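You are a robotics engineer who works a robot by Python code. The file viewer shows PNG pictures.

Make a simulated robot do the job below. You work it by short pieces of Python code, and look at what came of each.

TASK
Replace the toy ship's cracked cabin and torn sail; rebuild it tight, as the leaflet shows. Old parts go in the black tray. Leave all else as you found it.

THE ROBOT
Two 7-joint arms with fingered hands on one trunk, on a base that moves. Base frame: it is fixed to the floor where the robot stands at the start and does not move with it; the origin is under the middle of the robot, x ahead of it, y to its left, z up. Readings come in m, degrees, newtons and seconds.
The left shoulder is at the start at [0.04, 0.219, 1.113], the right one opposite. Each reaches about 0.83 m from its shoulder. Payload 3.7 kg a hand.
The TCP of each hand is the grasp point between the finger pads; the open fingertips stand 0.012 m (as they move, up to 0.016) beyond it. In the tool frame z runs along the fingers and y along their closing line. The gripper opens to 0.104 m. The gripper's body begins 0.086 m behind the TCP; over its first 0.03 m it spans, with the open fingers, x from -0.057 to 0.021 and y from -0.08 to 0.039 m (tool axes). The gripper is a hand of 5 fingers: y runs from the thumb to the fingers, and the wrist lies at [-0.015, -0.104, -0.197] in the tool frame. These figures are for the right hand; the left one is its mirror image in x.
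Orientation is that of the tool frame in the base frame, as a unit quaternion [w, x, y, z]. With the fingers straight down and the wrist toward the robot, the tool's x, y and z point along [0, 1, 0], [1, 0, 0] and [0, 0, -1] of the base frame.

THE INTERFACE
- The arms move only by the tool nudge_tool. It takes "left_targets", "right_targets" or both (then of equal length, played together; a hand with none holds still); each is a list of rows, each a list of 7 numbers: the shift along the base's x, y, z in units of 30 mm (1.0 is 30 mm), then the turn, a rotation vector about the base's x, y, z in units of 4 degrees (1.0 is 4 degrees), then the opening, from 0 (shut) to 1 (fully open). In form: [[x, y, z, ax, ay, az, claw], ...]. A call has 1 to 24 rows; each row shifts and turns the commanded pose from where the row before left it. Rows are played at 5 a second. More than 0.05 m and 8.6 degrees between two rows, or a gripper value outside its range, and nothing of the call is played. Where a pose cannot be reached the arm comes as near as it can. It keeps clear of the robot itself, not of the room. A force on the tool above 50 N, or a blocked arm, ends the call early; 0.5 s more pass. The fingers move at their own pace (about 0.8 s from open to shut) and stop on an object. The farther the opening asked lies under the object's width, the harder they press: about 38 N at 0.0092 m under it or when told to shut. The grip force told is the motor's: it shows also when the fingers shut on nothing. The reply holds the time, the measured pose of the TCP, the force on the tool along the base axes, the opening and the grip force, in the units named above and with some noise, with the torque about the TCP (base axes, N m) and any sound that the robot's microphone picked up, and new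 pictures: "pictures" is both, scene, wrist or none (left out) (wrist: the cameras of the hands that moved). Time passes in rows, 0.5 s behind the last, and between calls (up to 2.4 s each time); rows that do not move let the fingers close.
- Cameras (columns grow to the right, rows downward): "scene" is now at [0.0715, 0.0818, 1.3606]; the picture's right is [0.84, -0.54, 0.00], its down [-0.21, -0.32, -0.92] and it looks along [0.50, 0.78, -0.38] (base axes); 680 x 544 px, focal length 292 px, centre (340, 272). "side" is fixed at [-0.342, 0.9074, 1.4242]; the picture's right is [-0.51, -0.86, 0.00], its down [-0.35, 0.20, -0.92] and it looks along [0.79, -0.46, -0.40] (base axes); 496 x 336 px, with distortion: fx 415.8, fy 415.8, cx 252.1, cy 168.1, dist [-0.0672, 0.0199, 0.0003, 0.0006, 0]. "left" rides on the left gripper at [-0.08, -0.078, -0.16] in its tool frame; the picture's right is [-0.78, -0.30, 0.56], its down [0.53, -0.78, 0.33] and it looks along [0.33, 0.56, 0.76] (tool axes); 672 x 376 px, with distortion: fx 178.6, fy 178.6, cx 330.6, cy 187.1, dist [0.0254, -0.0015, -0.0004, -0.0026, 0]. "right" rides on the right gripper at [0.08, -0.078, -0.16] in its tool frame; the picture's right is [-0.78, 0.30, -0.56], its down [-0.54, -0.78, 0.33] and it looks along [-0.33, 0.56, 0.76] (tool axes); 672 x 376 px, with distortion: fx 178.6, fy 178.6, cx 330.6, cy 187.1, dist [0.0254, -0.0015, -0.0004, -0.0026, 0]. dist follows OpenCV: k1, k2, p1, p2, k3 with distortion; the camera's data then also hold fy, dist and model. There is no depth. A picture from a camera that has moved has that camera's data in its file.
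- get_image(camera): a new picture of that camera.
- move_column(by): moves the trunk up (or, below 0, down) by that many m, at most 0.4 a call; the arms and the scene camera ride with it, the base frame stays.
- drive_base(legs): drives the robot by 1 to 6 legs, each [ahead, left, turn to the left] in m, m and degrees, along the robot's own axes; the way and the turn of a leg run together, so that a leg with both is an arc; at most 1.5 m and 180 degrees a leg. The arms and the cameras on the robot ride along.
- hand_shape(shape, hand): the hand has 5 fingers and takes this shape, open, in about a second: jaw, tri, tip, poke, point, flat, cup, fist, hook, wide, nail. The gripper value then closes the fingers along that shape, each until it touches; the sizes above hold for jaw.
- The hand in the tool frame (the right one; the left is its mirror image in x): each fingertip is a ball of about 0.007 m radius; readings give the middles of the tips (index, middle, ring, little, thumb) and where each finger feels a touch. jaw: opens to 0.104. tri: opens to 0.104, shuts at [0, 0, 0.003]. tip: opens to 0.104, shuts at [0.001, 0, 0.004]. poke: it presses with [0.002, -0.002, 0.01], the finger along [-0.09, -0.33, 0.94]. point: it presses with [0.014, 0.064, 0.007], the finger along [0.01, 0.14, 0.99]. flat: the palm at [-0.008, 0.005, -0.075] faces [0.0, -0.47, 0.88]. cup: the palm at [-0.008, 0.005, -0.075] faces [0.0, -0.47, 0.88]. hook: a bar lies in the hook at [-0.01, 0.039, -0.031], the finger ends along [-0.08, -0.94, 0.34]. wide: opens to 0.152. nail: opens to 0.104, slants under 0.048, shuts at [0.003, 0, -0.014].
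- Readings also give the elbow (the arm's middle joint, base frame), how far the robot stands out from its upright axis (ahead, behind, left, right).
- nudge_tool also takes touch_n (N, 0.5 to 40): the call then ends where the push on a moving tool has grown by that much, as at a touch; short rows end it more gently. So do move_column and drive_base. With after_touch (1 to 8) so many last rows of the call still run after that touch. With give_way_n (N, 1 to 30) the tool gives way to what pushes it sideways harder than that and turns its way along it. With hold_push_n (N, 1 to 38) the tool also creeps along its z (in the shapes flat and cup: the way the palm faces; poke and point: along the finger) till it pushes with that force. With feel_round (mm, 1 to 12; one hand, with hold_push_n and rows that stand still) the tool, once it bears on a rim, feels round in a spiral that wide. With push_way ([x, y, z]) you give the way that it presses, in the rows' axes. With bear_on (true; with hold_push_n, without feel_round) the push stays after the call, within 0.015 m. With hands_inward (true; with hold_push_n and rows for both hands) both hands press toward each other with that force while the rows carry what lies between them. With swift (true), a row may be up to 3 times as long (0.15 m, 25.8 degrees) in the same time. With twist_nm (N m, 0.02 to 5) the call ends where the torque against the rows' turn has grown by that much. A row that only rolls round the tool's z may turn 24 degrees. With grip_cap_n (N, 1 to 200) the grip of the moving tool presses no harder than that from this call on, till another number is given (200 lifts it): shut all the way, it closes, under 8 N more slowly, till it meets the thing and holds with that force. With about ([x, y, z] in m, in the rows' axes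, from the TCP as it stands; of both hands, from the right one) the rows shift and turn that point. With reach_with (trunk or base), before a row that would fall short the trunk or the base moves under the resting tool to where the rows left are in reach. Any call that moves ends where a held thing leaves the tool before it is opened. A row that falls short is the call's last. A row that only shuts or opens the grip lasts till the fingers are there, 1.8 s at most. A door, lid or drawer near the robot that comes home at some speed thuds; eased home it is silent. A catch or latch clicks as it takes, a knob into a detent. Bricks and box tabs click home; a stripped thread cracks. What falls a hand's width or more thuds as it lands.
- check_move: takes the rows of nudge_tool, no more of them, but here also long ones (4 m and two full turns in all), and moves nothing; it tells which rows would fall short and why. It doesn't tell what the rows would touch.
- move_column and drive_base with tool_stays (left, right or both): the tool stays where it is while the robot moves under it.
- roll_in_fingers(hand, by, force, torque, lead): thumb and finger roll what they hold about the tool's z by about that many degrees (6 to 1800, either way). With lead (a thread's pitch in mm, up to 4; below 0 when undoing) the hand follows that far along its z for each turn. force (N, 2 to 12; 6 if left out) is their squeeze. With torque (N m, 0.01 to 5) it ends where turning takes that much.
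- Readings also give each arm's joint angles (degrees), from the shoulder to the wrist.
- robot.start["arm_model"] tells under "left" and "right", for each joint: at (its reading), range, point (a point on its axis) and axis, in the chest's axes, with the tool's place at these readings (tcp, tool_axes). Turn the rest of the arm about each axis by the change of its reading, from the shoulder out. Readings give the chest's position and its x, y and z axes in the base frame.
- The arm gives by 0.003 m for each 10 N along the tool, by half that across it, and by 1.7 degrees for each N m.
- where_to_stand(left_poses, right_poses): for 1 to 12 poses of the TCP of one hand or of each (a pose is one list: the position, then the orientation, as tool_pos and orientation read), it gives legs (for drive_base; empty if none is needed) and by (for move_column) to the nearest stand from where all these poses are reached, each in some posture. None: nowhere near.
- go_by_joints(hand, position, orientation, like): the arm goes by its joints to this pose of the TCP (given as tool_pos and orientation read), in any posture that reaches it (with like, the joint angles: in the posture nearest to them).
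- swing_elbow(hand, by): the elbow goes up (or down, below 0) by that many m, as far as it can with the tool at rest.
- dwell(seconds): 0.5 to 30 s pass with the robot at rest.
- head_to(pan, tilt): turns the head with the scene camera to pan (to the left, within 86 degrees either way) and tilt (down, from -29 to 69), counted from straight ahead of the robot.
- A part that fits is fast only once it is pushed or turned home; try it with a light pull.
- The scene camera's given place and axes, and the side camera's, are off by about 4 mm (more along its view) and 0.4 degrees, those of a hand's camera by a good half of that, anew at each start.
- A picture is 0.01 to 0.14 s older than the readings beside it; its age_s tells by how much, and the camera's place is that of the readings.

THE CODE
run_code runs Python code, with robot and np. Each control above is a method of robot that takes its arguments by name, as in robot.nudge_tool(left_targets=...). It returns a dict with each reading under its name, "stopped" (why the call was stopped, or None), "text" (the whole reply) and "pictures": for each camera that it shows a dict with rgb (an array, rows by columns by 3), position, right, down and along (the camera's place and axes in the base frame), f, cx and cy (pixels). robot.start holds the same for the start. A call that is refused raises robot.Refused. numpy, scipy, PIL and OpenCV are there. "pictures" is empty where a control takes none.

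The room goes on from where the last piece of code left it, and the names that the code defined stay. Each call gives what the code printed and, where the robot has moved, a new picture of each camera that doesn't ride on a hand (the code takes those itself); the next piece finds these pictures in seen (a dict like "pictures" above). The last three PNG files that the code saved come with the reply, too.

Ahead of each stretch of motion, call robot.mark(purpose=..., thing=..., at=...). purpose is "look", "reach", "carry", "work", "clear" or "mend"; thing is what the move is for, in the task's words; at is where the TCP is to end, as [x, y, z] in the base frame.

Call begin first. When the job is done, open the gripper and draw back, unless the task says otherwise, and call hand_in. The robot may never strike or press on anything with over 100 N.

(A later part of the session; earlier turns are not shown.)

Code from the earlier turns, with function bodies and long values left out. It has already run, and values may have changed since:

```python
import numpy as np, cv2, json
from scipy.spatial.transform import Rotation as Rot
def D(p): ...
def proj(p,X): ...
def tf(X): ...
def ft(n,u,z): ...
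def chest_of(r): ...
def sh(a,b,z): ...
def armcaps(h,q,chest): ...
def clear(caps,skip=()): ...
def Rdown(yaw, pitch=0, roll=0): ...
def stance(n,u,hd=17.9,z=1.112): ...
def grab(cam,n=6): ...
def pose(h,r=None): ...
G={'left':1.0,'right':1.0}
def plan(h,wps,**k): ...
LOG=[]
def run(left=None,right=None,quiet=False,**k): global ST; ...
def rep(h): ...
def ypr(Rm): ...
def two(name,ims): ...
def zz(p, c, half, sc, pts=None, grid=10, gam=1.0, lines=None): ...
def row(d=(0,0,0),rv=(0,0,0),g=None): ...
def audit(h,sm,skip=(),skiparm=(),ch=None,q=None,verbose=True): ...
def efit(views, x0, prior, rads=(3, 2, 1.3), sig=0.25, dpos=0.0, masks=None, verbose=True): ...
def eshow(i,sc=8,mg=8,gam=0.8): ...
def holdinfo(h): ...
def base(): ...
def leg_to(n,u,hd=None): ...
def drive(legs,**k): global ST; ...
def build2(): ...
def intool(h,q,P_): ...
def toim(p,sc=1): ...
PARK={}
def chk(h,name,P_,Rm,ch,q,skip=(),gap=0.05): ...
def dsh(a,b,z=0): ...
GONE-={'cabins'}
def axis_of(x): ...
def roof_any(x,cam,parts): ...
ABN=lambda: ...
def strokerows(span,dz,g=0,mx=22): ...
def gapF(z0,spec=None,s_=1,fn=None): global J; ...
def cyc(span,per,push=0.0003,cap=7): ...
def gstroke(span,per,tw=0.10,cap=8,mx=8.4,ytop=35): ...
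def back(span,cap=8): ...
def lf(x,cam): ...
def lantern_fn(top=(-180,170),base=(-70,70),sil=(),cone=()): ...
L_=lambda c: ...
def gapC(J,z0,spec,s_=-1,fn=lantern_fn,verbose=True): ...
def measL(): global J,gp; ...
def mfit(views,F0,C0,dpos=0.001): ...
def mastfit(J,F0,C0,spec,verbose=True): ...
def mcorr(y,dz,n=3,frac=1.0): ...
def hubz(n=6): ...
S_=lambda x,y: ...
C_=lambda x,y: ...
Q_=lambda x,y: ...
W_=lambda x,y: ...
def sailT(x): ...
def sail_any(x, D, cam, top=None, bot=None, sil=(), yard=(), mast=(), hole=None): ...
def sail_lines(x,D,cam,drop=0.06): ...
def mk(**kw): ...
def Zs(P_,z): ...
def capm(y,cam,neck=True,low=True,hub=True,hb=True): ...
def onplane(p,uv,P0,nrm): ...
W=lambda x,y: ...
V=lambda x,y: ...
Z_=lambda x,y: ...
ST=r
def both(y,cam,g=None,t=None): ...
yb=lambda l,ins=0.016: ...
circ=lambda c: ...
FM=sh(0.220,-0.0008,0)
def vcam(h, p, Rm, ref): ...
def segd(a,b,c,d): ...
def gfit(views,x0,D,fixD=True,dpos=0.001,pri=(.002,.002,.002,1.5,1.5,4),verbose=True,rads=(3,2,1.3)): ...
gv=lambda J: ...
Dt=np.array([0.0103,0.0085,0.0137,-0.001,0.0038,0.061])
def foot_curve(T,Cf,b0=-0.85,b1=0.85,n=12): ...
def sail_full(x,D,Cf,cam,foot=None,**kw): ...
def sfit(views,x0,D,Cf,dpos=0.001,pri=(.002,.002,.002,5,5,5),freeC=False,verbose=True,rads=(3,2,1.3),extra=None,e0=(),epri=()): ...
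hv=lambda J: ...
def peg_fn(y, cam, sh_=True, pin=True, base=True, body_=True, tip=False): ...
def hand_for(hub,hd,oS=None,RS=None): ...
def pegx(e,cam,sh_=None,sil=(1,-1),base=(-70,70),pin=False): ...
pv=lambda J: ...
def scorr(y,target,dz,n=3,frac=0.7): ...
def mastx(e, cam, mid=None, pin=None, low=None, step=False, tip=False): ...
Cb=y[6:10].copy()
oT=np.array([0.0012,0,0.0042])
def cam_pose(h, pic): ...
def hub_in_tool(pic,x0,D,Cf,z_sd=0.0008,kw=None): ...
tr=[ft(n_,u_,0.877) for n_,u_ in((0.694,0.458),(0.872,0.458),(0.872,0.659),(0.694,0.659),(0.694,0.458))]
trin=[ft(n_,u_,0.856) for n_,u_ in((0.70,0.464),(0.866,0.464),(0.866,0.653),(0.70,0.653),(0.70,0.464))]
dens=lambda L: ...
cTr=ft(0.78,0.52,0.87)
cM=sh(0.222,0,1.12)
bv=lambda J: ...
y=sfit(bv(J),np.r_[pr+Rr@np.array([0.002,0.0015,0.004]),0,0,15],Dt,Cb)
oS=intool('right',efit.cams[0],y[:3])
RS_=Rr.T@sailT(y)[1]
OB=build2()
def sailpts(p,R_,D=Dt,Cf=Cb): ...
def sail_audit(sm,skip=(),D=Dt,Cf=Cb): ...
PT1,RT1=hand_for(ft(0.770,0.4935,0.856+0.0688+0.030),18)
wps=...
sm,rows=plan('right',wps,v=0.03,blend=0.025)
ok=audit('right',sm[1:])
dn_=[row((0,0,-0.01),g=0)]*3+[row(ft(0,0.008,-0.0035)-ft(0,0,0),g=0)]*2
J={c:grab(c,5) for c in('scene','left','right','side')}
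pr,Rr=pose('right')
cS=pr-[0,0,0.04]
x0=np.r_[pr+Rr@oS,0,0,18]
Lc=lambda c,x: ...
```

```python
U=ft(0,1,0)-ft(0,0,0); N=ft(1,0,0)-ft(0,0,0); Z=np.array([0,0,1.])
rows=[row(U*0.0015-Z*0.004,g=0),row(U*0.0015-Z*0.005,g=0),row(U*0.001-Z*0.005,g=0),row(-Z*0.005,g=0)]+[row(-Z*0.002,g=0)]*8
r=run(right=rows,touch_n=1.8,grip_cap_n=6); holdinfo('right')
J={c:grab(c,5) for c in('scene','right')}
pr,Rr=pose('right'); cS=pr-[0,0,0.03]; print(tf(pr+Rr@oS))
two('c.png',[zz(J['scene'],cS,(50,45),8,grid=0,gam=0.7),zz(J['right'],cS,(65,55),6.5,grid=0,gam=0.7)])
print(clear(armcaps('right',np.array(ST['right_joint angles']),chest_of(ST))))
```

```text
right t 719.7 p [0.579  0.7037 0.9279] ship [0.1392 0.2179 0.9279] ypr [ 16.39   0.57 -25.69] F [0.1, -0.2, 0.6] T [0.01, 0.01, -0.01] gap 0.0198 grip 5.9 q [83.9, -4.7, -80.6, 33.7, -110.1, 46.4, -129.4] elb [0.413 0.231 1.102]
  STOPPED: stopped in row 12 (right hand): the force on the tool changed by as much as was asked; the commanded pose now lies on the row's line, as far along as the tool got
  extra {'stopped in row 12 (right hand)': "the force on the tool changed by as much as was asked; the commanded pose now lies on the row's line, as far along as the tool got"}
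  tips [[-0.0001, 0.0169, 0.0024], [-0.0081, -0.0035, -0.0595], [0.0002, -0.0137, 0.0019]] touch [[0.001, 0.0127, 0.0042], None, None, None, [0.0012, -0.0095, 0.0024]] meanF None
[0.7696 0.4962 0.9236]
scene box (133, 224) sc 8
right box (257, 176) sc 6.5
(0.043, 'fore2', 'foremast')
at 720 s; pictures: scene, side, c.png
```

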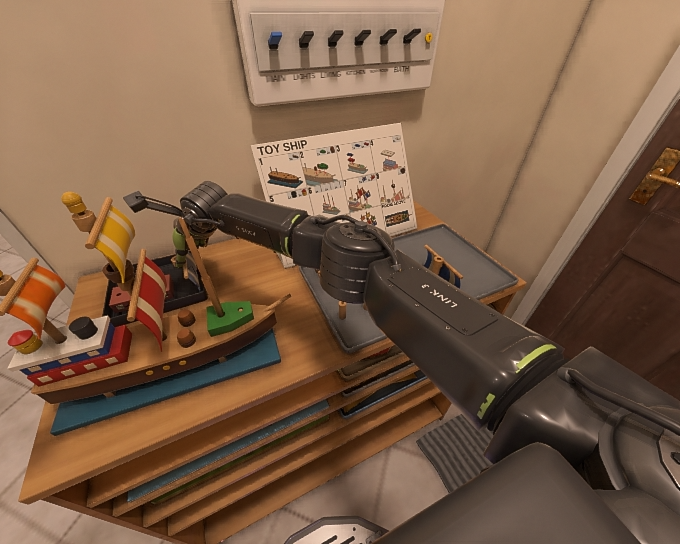

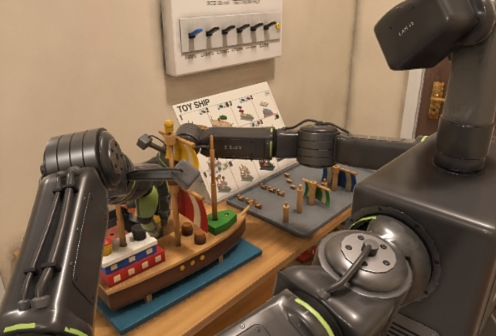

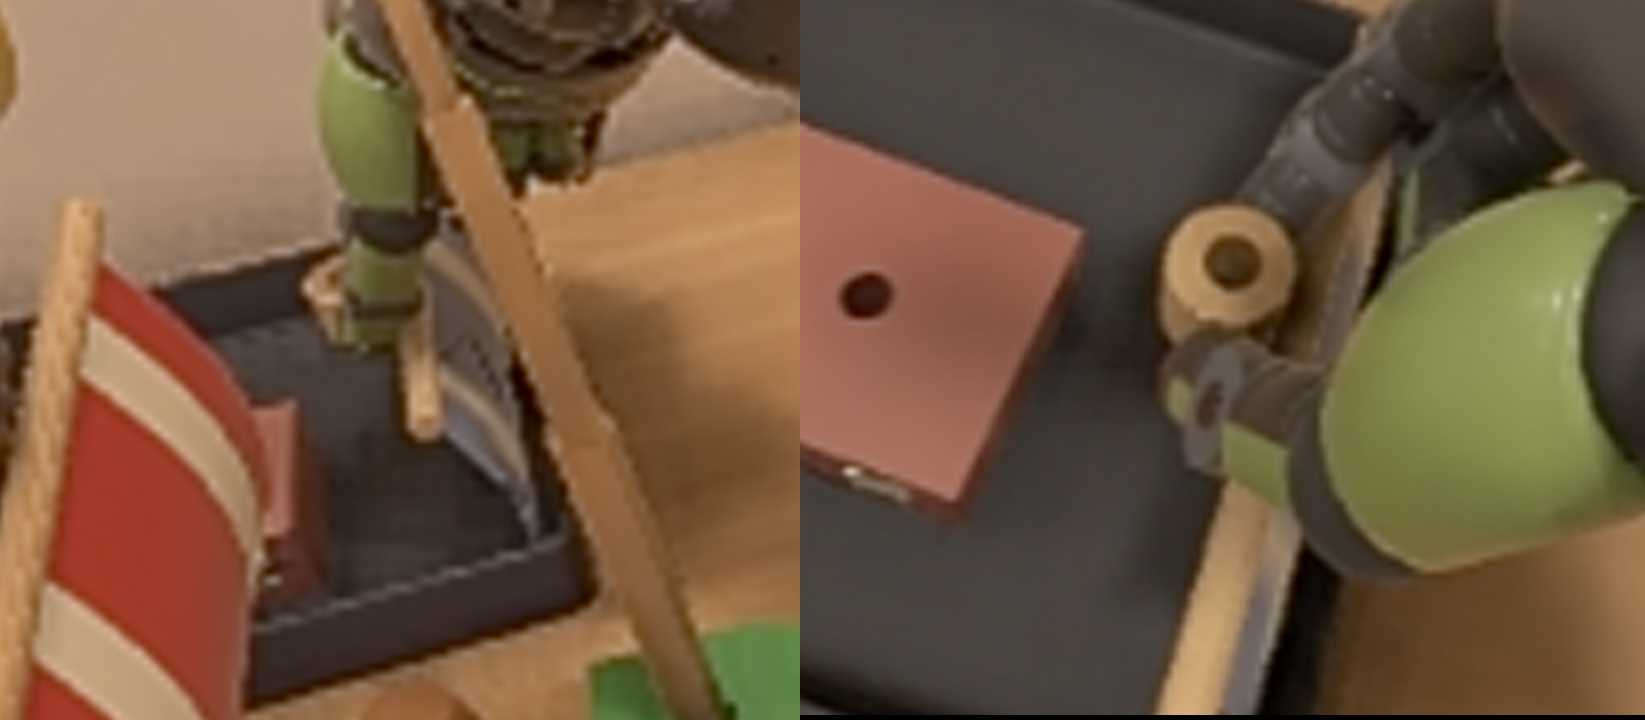

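```python
rows=[row(U*0.0042-Z*0.0024,rv=tuple(-0.7*N*-1),g=0)]*4
Rtest=Rot.from_rotvec(np.radians(0.7*4*N)).as_matrix()@Rr; print(ypr(Rr),ypr(Rtest))
if ypr(Rtest)[2]>ypr(Rr)[2]: rows=[row(U*0.0042-Z*0.0024,rv=tuple(-0.7*N),g=0)]*4
r=run(right=rows,touch_n=5,grip_cap_n=5); holdinfo('right')
J={c:grab(c,5) for c in('scene','right')}
two('a.png',[zz(J['scene'],cS,(50,45),8,grid=0,gam=0.7),zz(J['right'],cS,(65,55),6.5,grid=0,gam=0.7)])
print(clear(armcaps('right',np.array(ST['right_joint angles']),chest_of(ST))))
```

```text
[ 16.39   0.57 -25.69] [ 16.36   0.5  -28.49]
right t 721.0 p [0.5741 0.721  0.9203] ship [0.1212 0.2173 0.9203] ypr [ 16.36   0.33 -28.74] F [-0.3, 1.9, 3.8] T [-0.05, 0.0, -0.02] gap 0.0189 grip 5.1 q [82.6, -6.9, -79.6, 30.7, -109.0, 43.6, -130.3] elb [0.409 0.244 1.093]
  tips [[0.0001, 0.018, 0.0037], [-0.0081, -0.0032, -0.058], [0.0009, -0.0143, 0.0029]] touch [[-0.0013, 0.0158, 0.0036], None, None, None, [-0.0004, -0.0124, 0.0012]] meanF None
scene box (133, 224) sc 8
right box (274, 178) sc 6.5
(0.035, 'fore2', 'foremast')
at 721 s; pictures: scene, side, a.png
```

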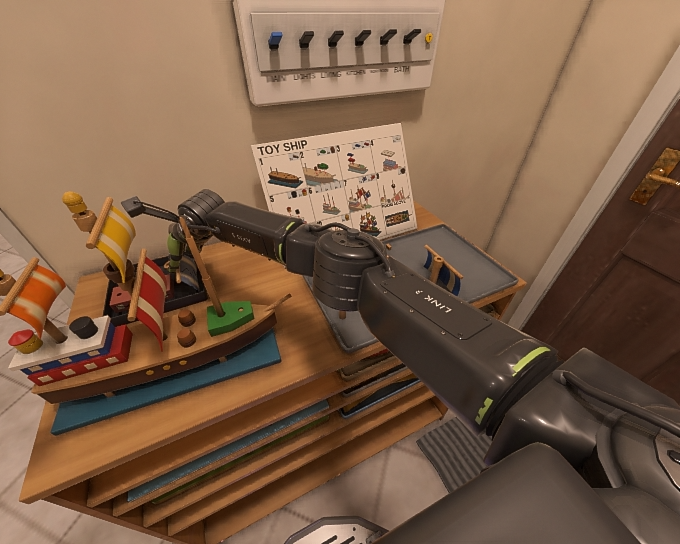

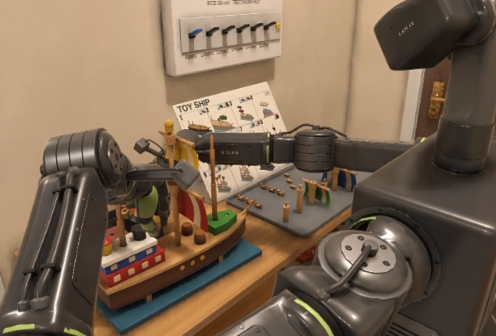

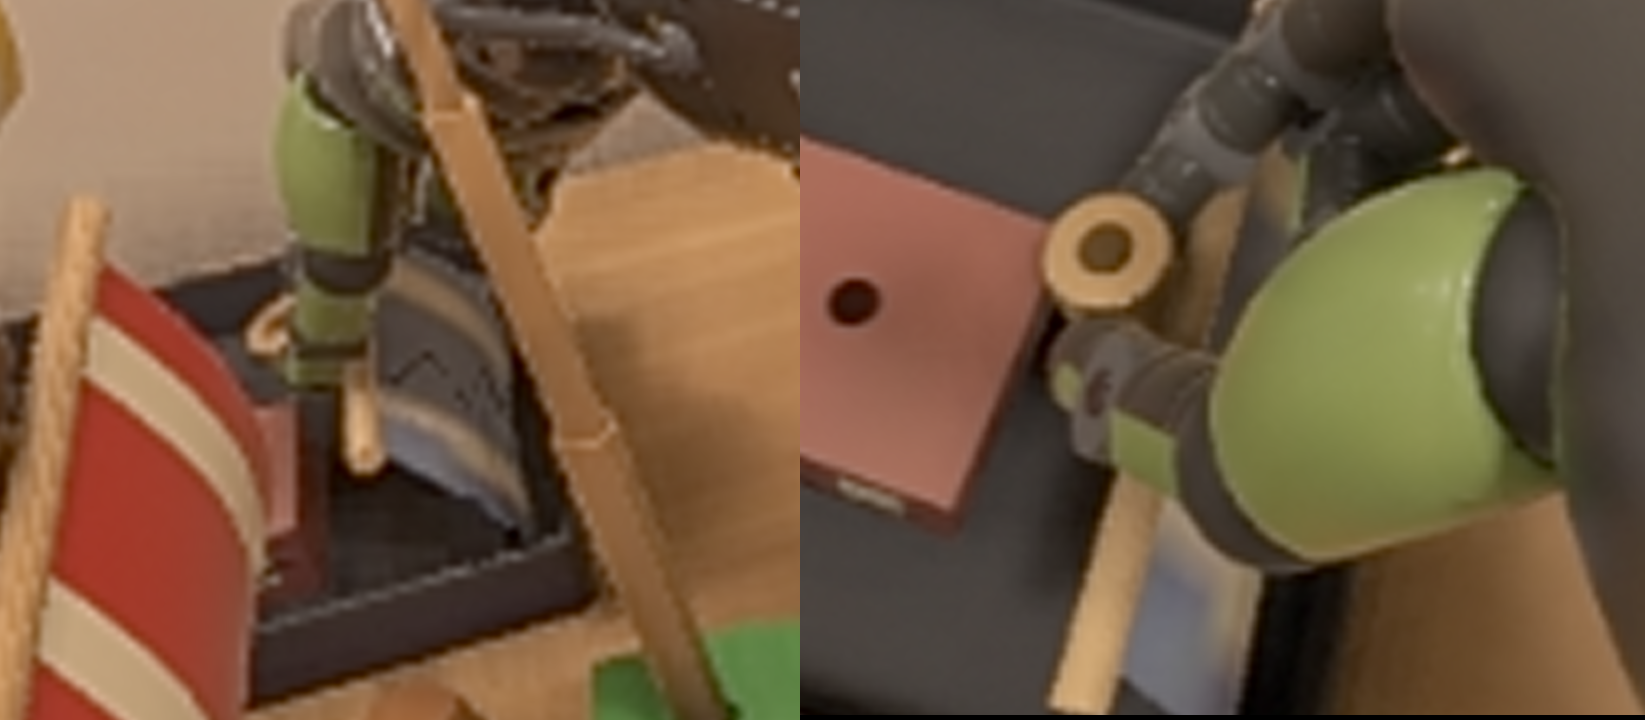

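```python
pr,Rr=pose('right')
HN=ft(0.5180,-0.036,0.9267); RN=Rdown(18.4,0,-30); PN=HN-RN@oT
G['right']=0.33
wps=[(pr+[0,0,0.04],Rr,0.33,0.012),(ft(0.73,0.44,1.02),Rdown(17,0,-30),0.33),(ft(0.60,0.25,1.05),RN,0.33),(ft(0.525,-0.02,1.02),RN,0.33),(PN-U*0.014+Z*0.03,RN,0.33,0.02)]
sm,rows=plan('right',wps,v=0.036,blend=0.025); ok=audit('right',sm); print(ok,len(rows))
if ok:
    robot.mark(purpose='clear',thing='torn sail',at=[float(v) for v in ft(0.73,0.44,1.02)])
    r=run(right=[row(Z*0.001,g=0.33),row(Z*0.001,g=0.33)]+rows[:6],quiet=True)
    Jd=grab('right',3); rep('right')
    robot.mark(purpose='reach',thing='new sail',at=[float(v) for v in PN])
    if not r['stopped']: r=run(right=rows[6:])
    J={c:grab(c,6) for c in('scene','left','right','side')}; J75=J
    toim(Jd,2).save('a.png')
    two('b.png',[zz(J['scene'],HN,(40,40),8,grid=0,gam=0.8),zz(J['right'],HN,(55,40),8,grid=0,gam=0.8),zz(J['side'],HN,(30,40),8,grid=0,gam=0.8)])
    zz(J['scene'],cTr,(60,45),8,grid=0,gam=0.6).save('c.png')
else: G['right']=0.0
```

```text
right 27 rows; hand (0.016, 'middle', 'newsail', 26) arm (0.033, 'fore2', 'foremast', 0) ikerr 0.0298 q [  20   54   20   87 -101   91 -170] margin [80 15 68 27 55 23  2] elbow [ 0.17 -0.07  0.97]
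False 27
at 721 s; pictures: none, as the robot has not moved
```

```python
sm2,rows2=plan('right',wps,v=0.045,w=8,blend=0.025); print(len(rows2)); print(robot.check_move(right_targets=rows2[:24])['text'][:700])
ch=chest_of(ST)
for yw,rl in((18.4,-30),(14,-30),(14,-26),(10,-26)):
  for q0 in([61,82,-64,115,-104,50,-139],[100,85,-100,110,-100,50,-140],[40,70,-30,100,-100,60,-150]):
    R_=Rdown(yw,0,rl); chk('right',str((yw,rl)),HN-R_@oT,R_,ch,np.array(q0,float),('newsail','pegs'),gap=0.035)
```

```text
23
right hand would fall short: row 21, 22 (row 21: joint 7 at its end (1 is at the shoulder); short by 0.013 m and 1.0 degrees; another posture of the arm reaches the last pose; with reach_with the robot looks for a place from which the rows are in reach)
right fingertips at the last pose, as now bent (base frame): [[0.524, 0.116, 0.954], [0.517, 0.073, 1.004], [0.521, 0.055, 1.002], [0.525, 0.043, 1.0], [0.495, 0.106, 0.956]]
  (18.4, -30) [   6   67   10   89  -86   70 -170] err 0.032 minmargin J7 2 (0.172, 'fore2', 'table') (0.06, 'middle', 'table') [ 0.13 -0.1   1.01]
  (18.4, -30) [  11   57   17   89  -97   81 -170] err 0.033 minmargin J7 2 (0.161, 'fore2', 'table') (0.06, 'middle', 'table') [ 0.15 -0.08  0.97]
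  (18.4, -30) [   5   69    9   89  -84   68 -170] err 0.032 minmargin J7 2 (0.174, 'fore2', 'table') (0.06, 'middle', 'table') [ 0.12 -0.11  1.02]
  (14, -30)  [ 141   92 -145   95  -70   45 -170] err 0.013 minmargin J3 2 (0.196, 'fore2', 'table') (0.06, 'middle', 'table') [ 0.11 -0.13  1.12]
  (14, -30)  [ 141   92 -145   95  -70   45 -170] err 0.013 minmargin J3 2 (0.196, 'fore2', 'table') (0.06, 'middle', 'table') [ 0.11 -0.13  1.12]
  (14, -30)  [  10   59   17   91  -97   78 -170] err 0.007 minmargin J7 2 (0.171, 'fore2', 'table') (0.06, 'middle', 'table') [ 0.14 -0.08  0.98]
  (14, -26)  [ 141   91 -145   96  -72   46 -170] err 0.007 minmargin J3 2 (0.201, 'fore2', 'table') (0.06, 'middle', 'table') [ 0.11 -0.13  1.12]
  (14, -26)  [ 141   91 -145   96  -72   46 -170] err 0.007 minmargin J3 2 (0.201, 'fore2', 'table') (0.06, 'middle', 'table') [ 0.11 -0.13  1.12]
  (14, -26)  [   3   73    9   94  -86   63 -170] err 0.000 minmargin J7 2 (0.195, 'fore2', 'table') (0.06, 'middle', 'table') [ 0.12 -0.11  1.04]
  (10, -26)  [  58   91  -65   96  -71   43 -168] err 0.000 minmargin J7 4 (0.198, 'fore2', 'table') (0.06, 'middle', 'table') [ 0.11 -0.13  1.13]
  (10, -26)  [  97   91 -102   96  -73   43 -168] err 0.000 minmargin J7 4 (0.198, 'fore2', 'table') (0.06, 'middle', 'table') [ 0.11 -0.13  1.13]
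  (10, -26)  [  19   93  -27   96  -69   41 -169] err 0.000 minmargin J7 2 (0.198, 'fore2', 'table') (0.06, 'middle', 'table') [ 0.11 -0.13  1.14]
at 721 s; pictures: scene, side
```

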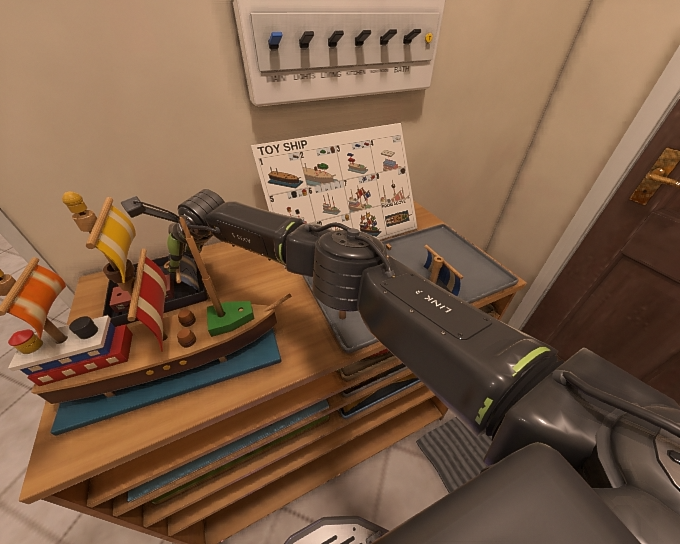

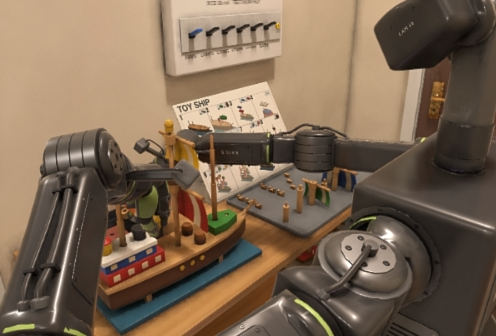

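```python
b0=base(); ch2=stance(0.058,0.30,b0[2],1.133); q=np.array([61,82,-64,115,-104,50,-139.])
for nm,P_,R_,sk in(('pre',ft(0.525,-0.02,1.02),RN,()),('new',PN,RN,('newsail','pegs')),('mid',ft(0.53,0.25,1.12),Rdown(16,0,-28),()),('top',Zs(FM,1.165),Rdown(14,0,-26),('foremast',)),('down',Zs(FM,1.05),Rdown(14,0,-26),('foremast',)),('green',PARK['green'][0],PARK['green'][1],('pegs','pgreen')),('gtop',Zs(FM,1.165),Rdown(14,0,-17),('foremast',))):
    q=chk('right',nm,P_,R_,ch2,q,sk,gap=0.035)
pl,Rl=pose('left'); ql=chk('left','wait',pl,Rl,ch2,np.array(ST['left_joint angles']),gap=0.015)
ql=chk('left','cap',Zs(FM,1.146),Rdown(-2,0,0),ch2,np.array([120,26,-88,98,88,-81,59.]),('foremast',),gap=0.015)
G['right']=0.33
du=0.30-b0[1]; dn=0.058-b0[0]
wps=[(pr+[0,0,0.04],Rr,0.33,0.012),(ft(0.73,0.44,1.02),Rdown(17,0,-30),0.33),(ft(0.60,0.25,1.045),RN,0.33),(ft(0.523-dn,-0.045-du,1.005),RN,0.33)]
sm,rows=plan('right',wps,v=0.036,blend=0.025); ok=audit('right',sm); print(ok,len(rows),robot.check_move(right_targets=rows[:24])['text'][:200]); G['right']=0.0
```

```text
pre        [  69   82  -57  108  -81   57 -147] err 0.000 minmargin J7 24 (0.22, 'fore2', 'newsail') (0.077, 'middle', 'pegs') [ 0.15 -0.23  1.12]
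  new        [  58   85  -63  107  -80   41 -156] err 0.000 minmargin J7 15 (0.19, 'fore2', 'table') (0.06, 'middle', 'table') [ 0.13 -0.24  1.12]
  mid        [  90   37  -59  114 -109   86  -96] err 0.000 minmargin J6 29 (0.171, 'upper', 'newsail') (0.157, 'index', 'foremast') [ 0.36 -0.1   1.15]
  top        [ 102    4  -66   87 -115   90  -88] err 0.000 minmargin J6 24 (0.207, 'fore2', 'main') (0.061, 'index', 'main') [0.4  0.07 1.21]
  down       [  91    8  -75   98 -126   84  -81] err 0.000 minmargin J2 30 (0.149, 'fore2', 'main') (0.056, 'index', 'main') [0.41 0.05 1.14]
  green      [  74   68  -78  124 -122   59 -113] err 0.000 minmargin J4 20 (0.139, 'fore2', 'newsail') (0.05, 'middle', 'table') [ 0.22 -0.21  1.1 ]
  gtop       [ 107    0  -70   80 -112   94  -93] err 0.000 minmargin J6 21 (0.198, 'fore2', 'main') (0.06, 'index', 'main') [0.4  0.09 1.23]
  wait       [100  97 -76 109 128 -72 -37] err 0.000 minmargin J4 34 (0.214, 'fore2', 'mizzen2') (0.053, 'middle', 'mizzen2') [0.08 0.83 1.14]
  cap        [118  44 -87 103  91 -80  43] err 0.000 minmargin J6 35 (0.125, 'fore2', 'main') (0.047, 'little', 'main') [0.32 0.72 1.25]
right 21 rows; hand (0.033, 'middle', 'oldcab', 0) arm (0.033, 'fore2', 'foremast', 0) ikerr 0.0000 q [  79   84  -71  105  -76   53 -155] margin [80 15 68 27 55 55 17] elbow [ 0.15 -0.12  1.13]
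True 21 every row is in reach
right fingertips at the last pose, as now bent (base frame): [[0.498, 0.233, 0.999], [0.491, 0.19, 1.049], [0.495, 0.172, 1.047], [0.499, 0.16, 1.045], [0.469, 0.223, 1.001]]
at 721 s; pictures: scene, side
```

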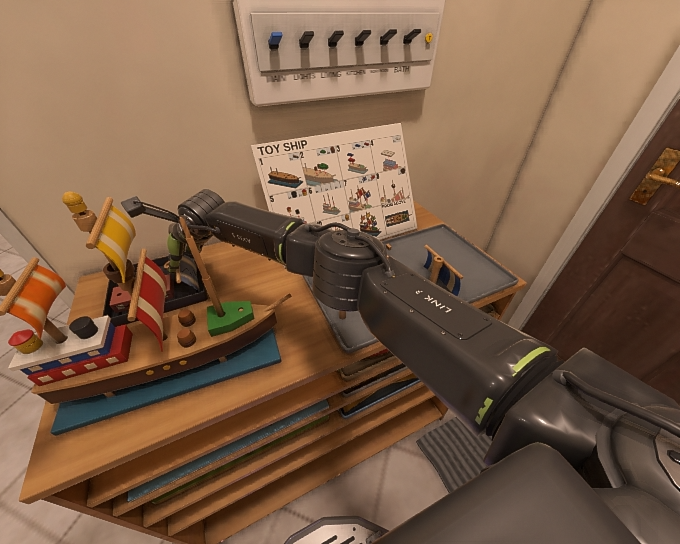

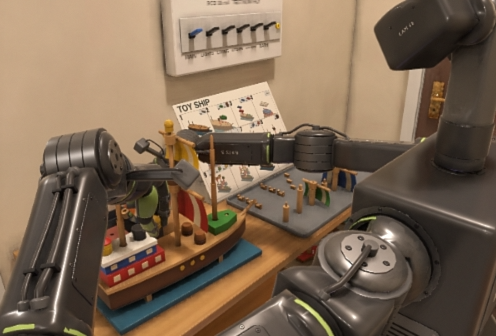

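```python
G['right']=0.33
robot.mark(purpose='clear',thing='torn sail',at=[float(v) for v in ft(0.73,0.44,1.02)])
r=run(right=[row(Z*0.001,g=0.33),row(Z*0.001,g=0.33)]+rows[:5],quiet=True)
Jd=grab('right',3); rep('right')
robot.mark(purpose='reach',thing='new sail',at=[float(v) for v in PN])
if not r['stopped']: r=run(right=rows[5:])
J={c:grab(c,6) for c in('scene','left','right','side')}; J75=J
toim(Jd,2).save('a.png')
two('b.png',[zz(J['scene'],cTr,(60,45),8,grid=0,gam=0.6),zz(J['right'],cTr,(60,45),8,grid=0,gam=0.6) if 50<proj(J['right'],cTr)[1]<330 else zz(J['side'],cTr,(60,45),8,grid=0,gam=0.6)])
```

```text
right t 722.9 p [0.5712 0.71   0.9672] ship [0.1312 0.2118 0.9672] ypr [ 16.37   0.31 -28.58] F [-0.3, -0.6, -1.3] T [0.02, 0.02, 0.01] gap 0.036 grip 0.1 q [88.0, -2.2, -83.2, 38.8, -105.5, 47.5, -125.6] elb [0.415 0.218 1.124]
right t 727.1 p [0.4814 0.2245 1.0037] ship [0.5807 0.0074 1.0037] ypr [ 18.43   0.03 -29.88] F [0.1, 0.5, 0.0] T [0.0, -0.02, -0.02] gap 0.036 grip 0.0 q [80.7, 84.5, -73.2, 104.7, -75.8, 53.0, -154.7] elb [ 0.141 -0.121  1.13 ]
scene box (113, 234) sc 8
right box (128, 57) sc 8
at 727 s; pictures: scene, side, a.png, b.png
```

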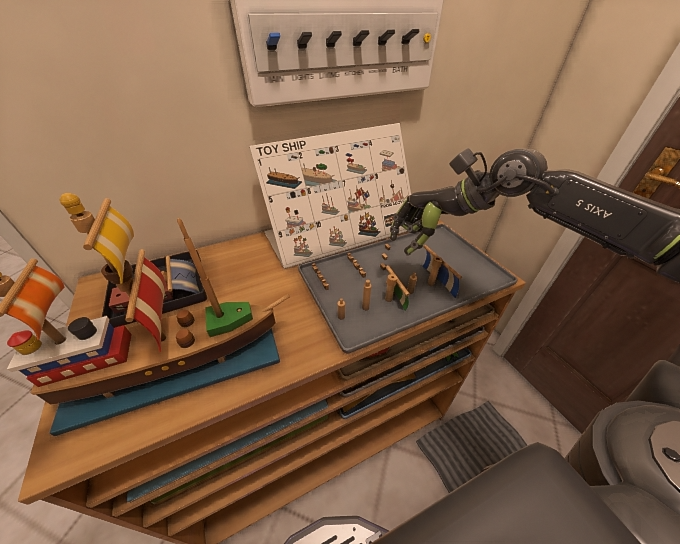

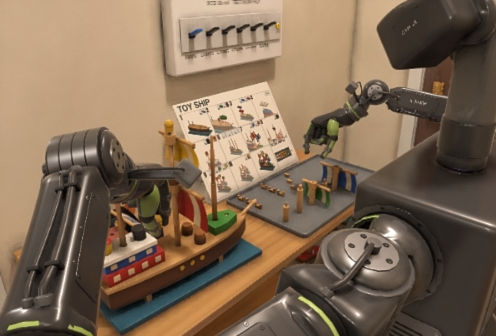

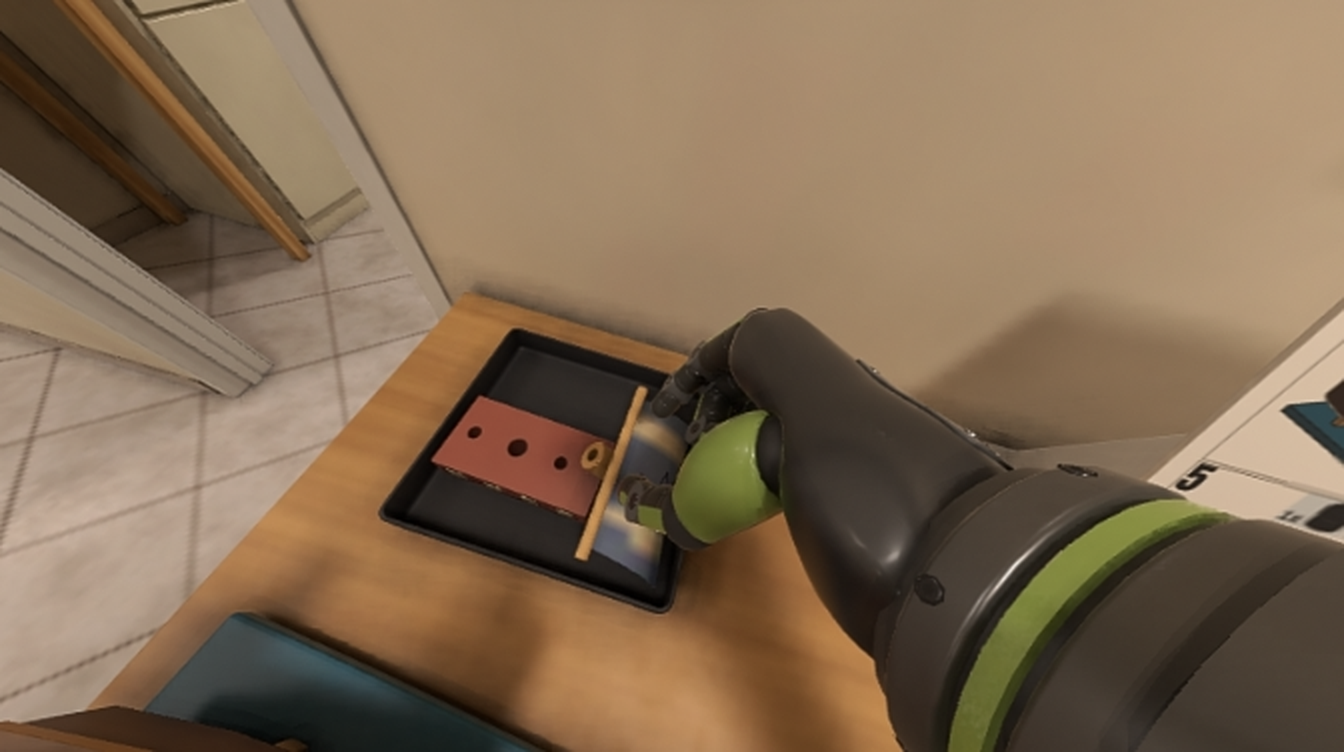

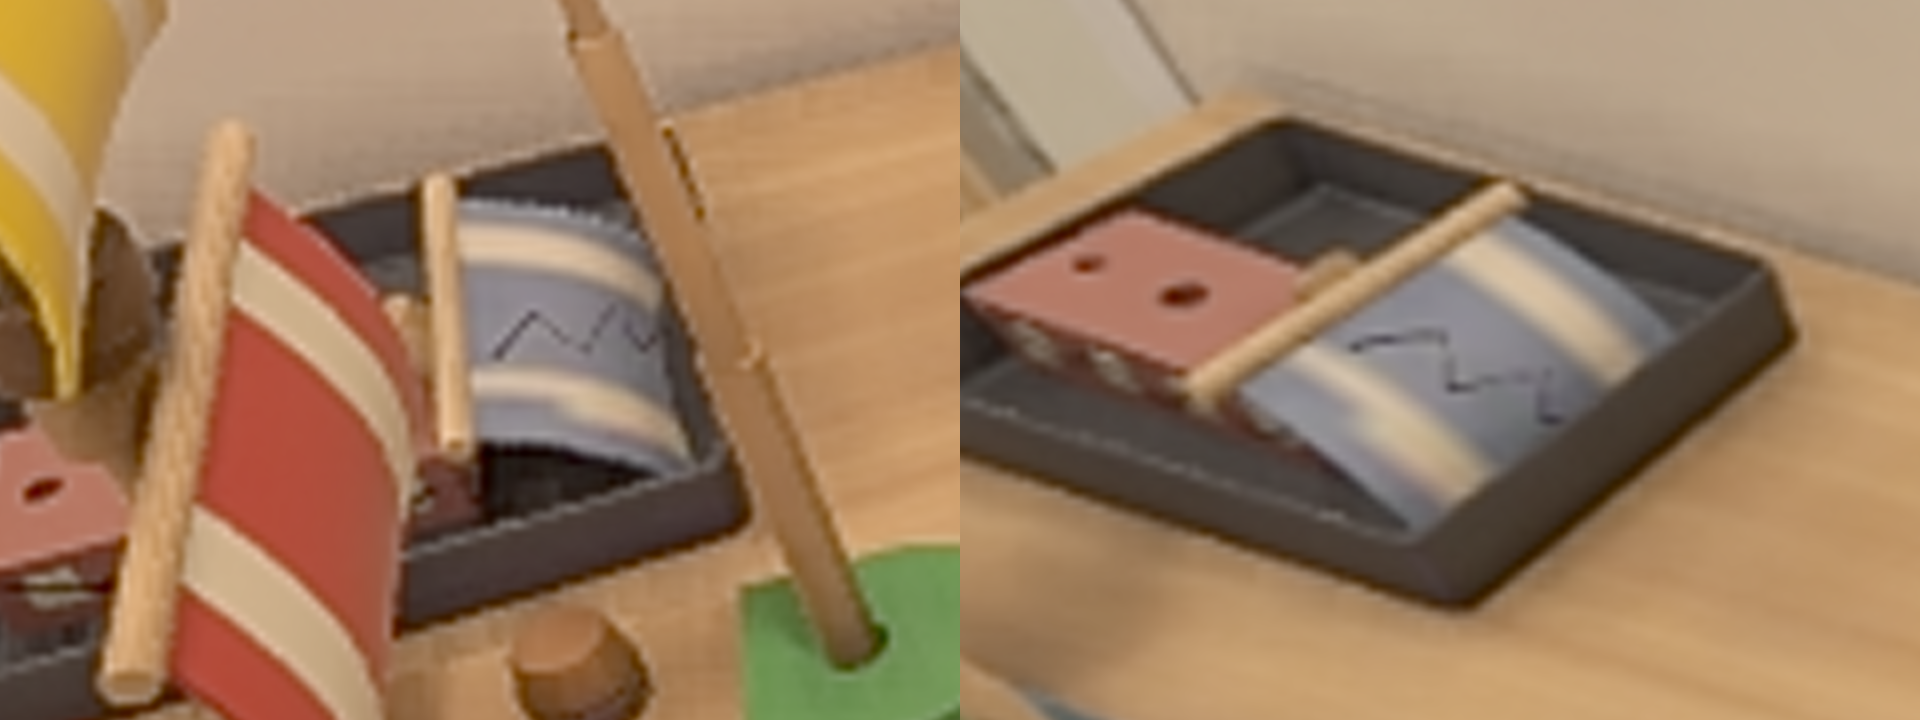

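```python
leg=leg_to(0.058,0.30); print(leg)
r=drive([leg],tool_stays='left'); rep('left'); holdinfo('left'); rep('right')
r=robot.head_to(pan=-8,tilt=42); ST=r; LOG.append(r)
J={c:grab(c,6) for c in('scene','left','right','side')}; J76=J
two('c.png',[zz(J['scene'],HN,(40,40),8,grid=0,gam=0.8),zz(J['right'],HN,(55,40),8,grid=0,gam=0.8),zz(J['side'],HN,(30,40),8,grid=0,gam=0.8)])
```

```text
[-0.004616863105529619, -0.11188348253124691, 0.0]
base [ 0.0583  0.2992 17.1   ] t 729.8 stopped None stands [0.521, 0.364, 0.593, 0.595] {}
left t 729.8 p [0.2039 0.7557 1.0885] ship [-0.0018 -0.1336  1.0885] ypr [-35.33  14.12  -0.07] F [0.5, -0.3, -0.4] T [-0.01, 0.02, -0.01] gap 0.0073 grip 10.1 q [98.6, 96.7, -73.7, 109.6, 128.1, -71.8, -36.4] elb [0.085 0.836 1.134]
  tips [[-0.0082, 0.009, 0.004], [0.0093, 0.0114, 0.0024], [-0.0003, -0.012, 0.0036]] touch [[-0.0046, 0.0055, 0.0037], [0.0055, 0.0077, 0.0034], None, None, [-0.0001, -0.0074, 0.0031]] meanF None
right t 729.8 p [0.5113 0.1166 1.0054] ship [0.6926 0.0104 1.0054] ypr [ 18.41   0.12 -29.94] F [-1.1, -1.1, -1.3] T [0.02, 0.0, 0.0] gap 0.036 grip 0.1 q [80.8, 84.5, -73.2, 104.7, -75.8, 53.0, -154.7] elb [ 0.138 -0.231  1.13 ]
scene box (429, 251) sc 8
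right box (259, 204) sc 8
side box (305, 128) sc 8
at 731 s; pictures: scene, side, c.png
```

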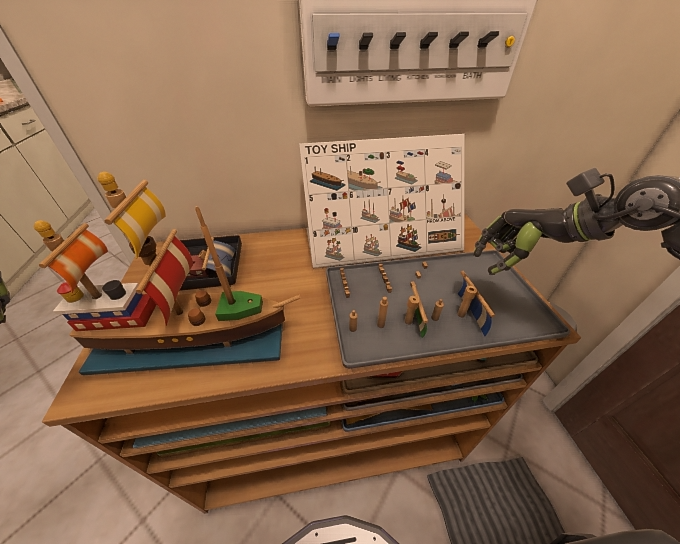

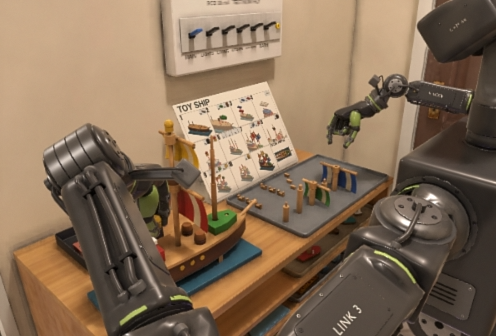

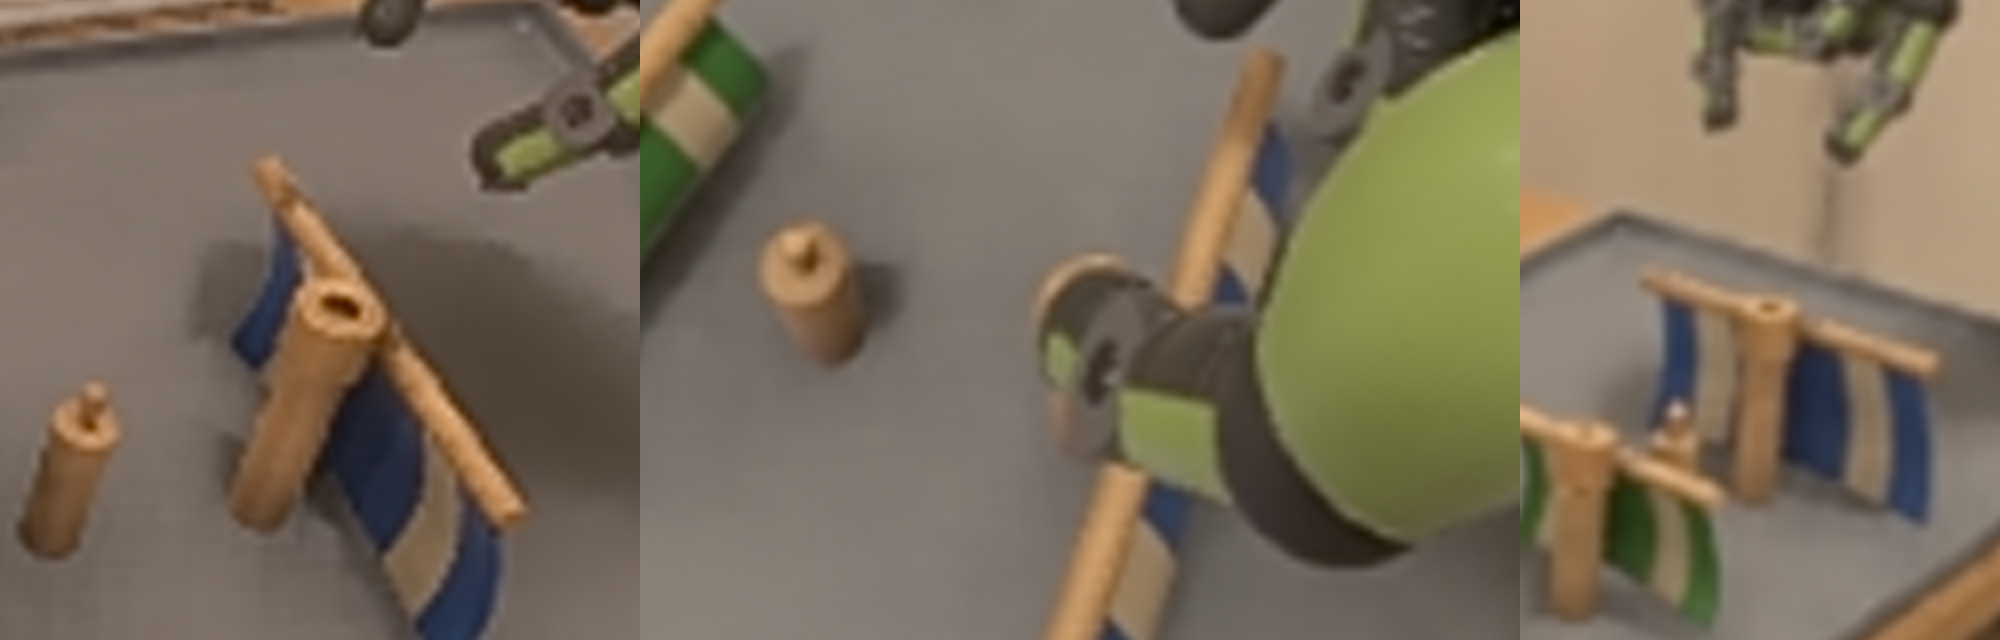

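```python
Js=grab('scene',12); zz(Js,(384,200),(90,72),8,grid=0).save('a.png')
nv=lambda J:[(J['right'],dict(yard=[(0.012,0.056,1),(0.012,0.056,-1),(-0.058,-0.03,1),(-0.058,-0.03,-1)],top=(-170,-100))),
 (J['scene'],dict(top=(-150,150),hole=0.005,sil=(-1,),yard=[(-0.058,-0.018,1),(-0.058,-0.018,-1),(0.025,0.058,1),(0.025,0.058,-1)])),
 (J['side'],dict(top=(-170,170),sil=(1,-1),yard=[(-0.058,-0.018,1),(-0.058,-0.018,-1),(0.025,0.058,1),(0.025,0.058,-1)],foot=(-0.85,-0.2,8)))]
y=sfit(nv(J),np.r_[HN,0,0,18.4],Dt,Cb,pri=(.003,.003,.002,1.5,1.5,4)); two('b.png',[eshow(i,6) for i in range(3)])
HNr=y[:3]-efit.y[10:13]*0.8; hdN=y[5]; print(tf(y[:3]),tf(HNr),np.round(efit.y[10:]*1000,1))
```

```text
scene box (294, 128) sc 8
fit: ['right 24/40 med 0.40', 'scene 48/56 med 0.18', 'side 42/56 med 0.25']
hub [683.6   4.6 925.1] lean a,b 0.2 -0.3 hd 18.0 sd [0.9 0.7 0.9] [0.4 0.3 0.1] C [ 19.3 -68.8  60.5   7.5]
[ 0.5172 -0.0368  0.9251] [ 0.5158 -0.0371  0.9238] [ 1.5  0.9  1.6 -0.5 -0.3 -0.3 -1.  -0.5 -1. ]
at 731 s; pictures: a.png, b.png
```

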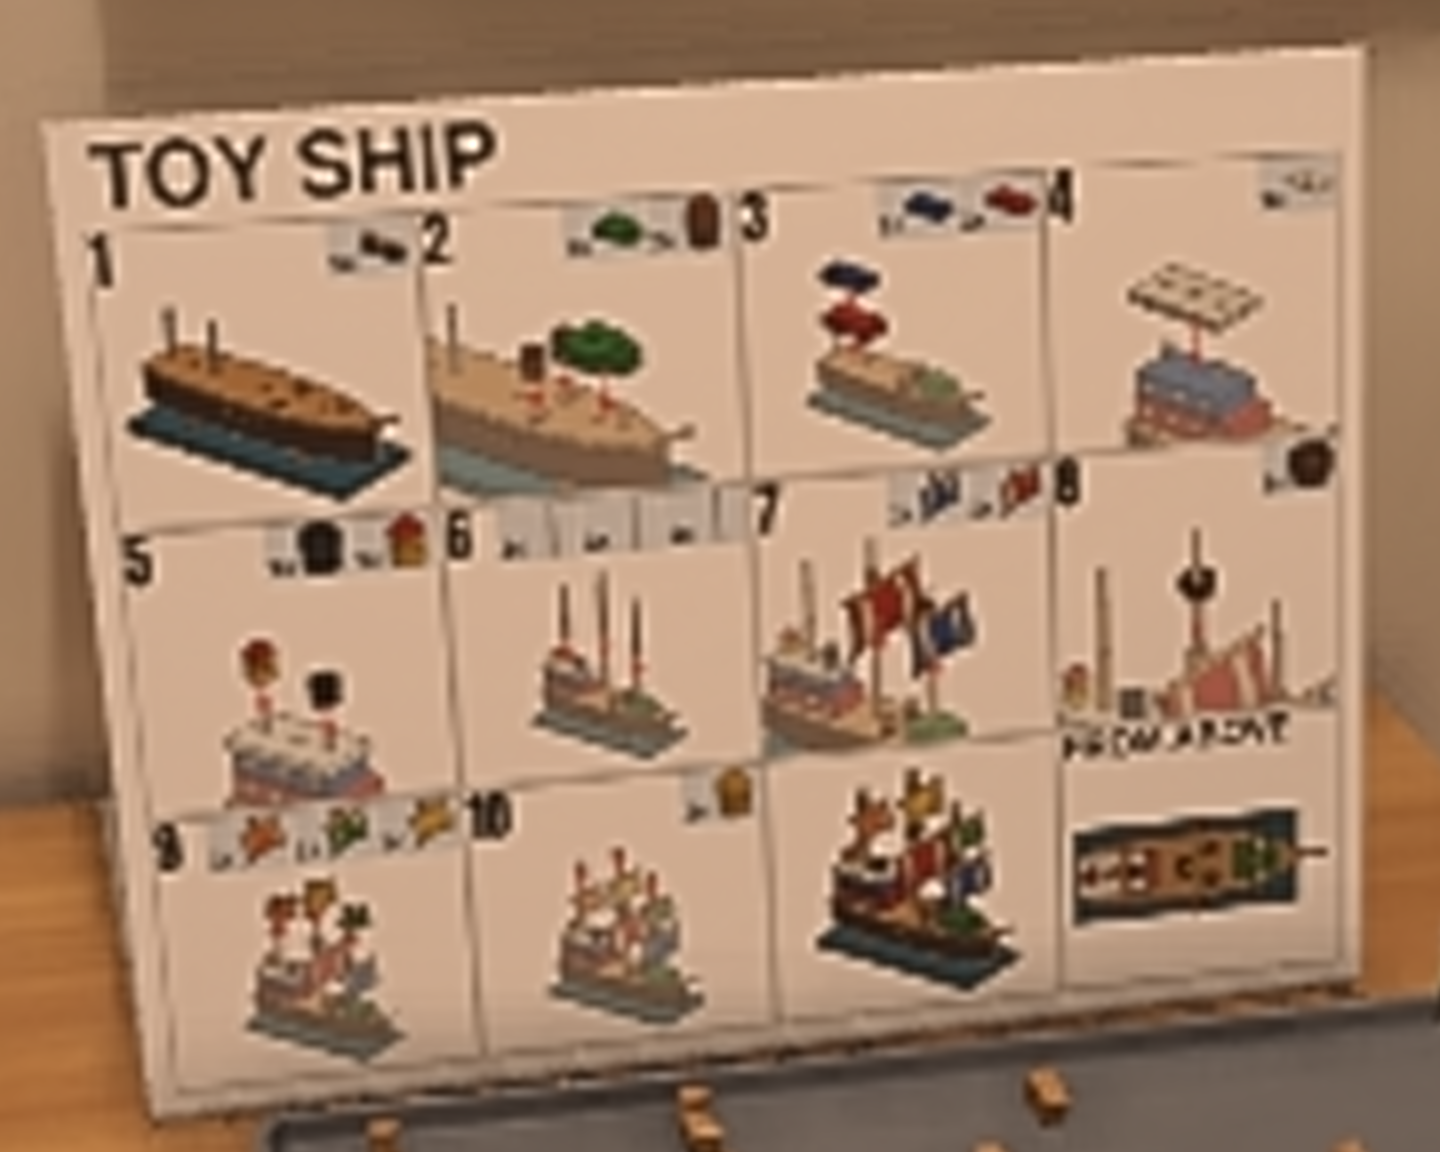

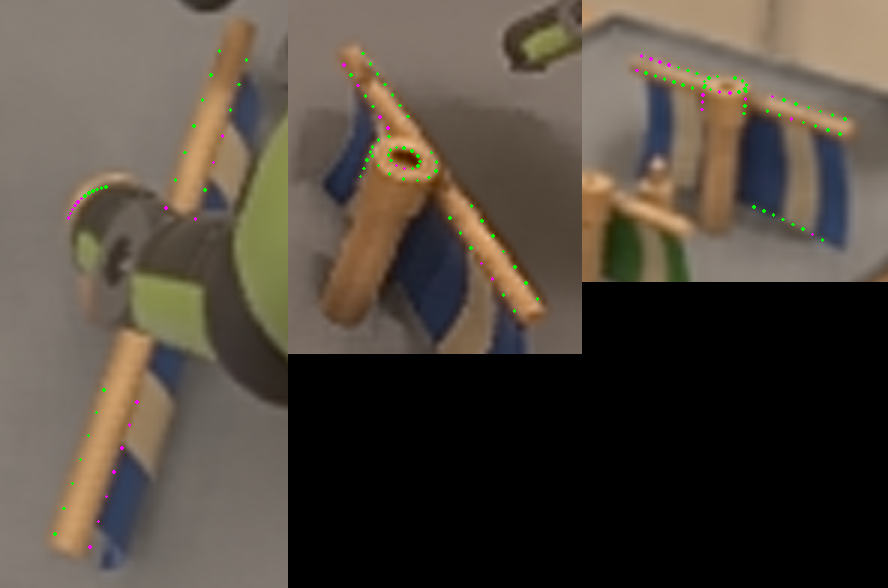

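```python
HN=ft(0.5173,-0.0364,0.926); RN=Rdown(18.0,0,-30); oT=np.array([0.0008,0,0.0042]); PN=HN-RN@oT
sm,rows=plan('right',[(PN-U*0.005+Z*0.026,RN,0.33,0.018),(PN,RN,0.33,0.007)],blend=0.008,ease=1.5)
ok=audit('right',sm,skip=('newsail',))
r=run(right=rows,touch_n=2.5)
J={c:grab(c,5) for c in('scene','right','side')}
o_,y_=hub_in_tool(J['right'],np.r_[HN,0,0,18],Dt,Cb,kw=dict(top=(-180,170),hole=0.005)); print('hub in tool',o_)
two('a.png',[eshow(0,10),zz(J['scene'],HN,(25,25),12,grid=0,gam=0.8),zz(J['side'],HN,(25,25),12,grid=0,gam=0.8)])
```

```text
right 9 rows; hand (0.009, 'thumb', 'pegs', 7) arm (0.146, 'fore2', 'newsail', 8) ikerr 0.0000 q [  73   85  -79  107  -79   40 -156] margin [90 61 68 37 85 63 16] elbow [ 0.13 -0.24  1.12]
right t 735.3 p [0.5052 0.1214 0.929 ] ship [0.6865 0.0057 0.929 ] ypr [ 18.01   0.02 -29.94] F [-1.0, -0.7, 0.0] T [0.02, -0.06, 0.0] gap 0.036 grip 0.0 q [72.0, 85.1, -78.0, 106.4, -78.6, 40.2, -156.7] elb [ 0.131 -0.232  1.124]
hub in tool [ 0.0007 -0.0014  0.0045]
scene box (444, 266) sc 12
side box (310, 143) sc 12
at 735 s; pictures: scene, side, a.png
```

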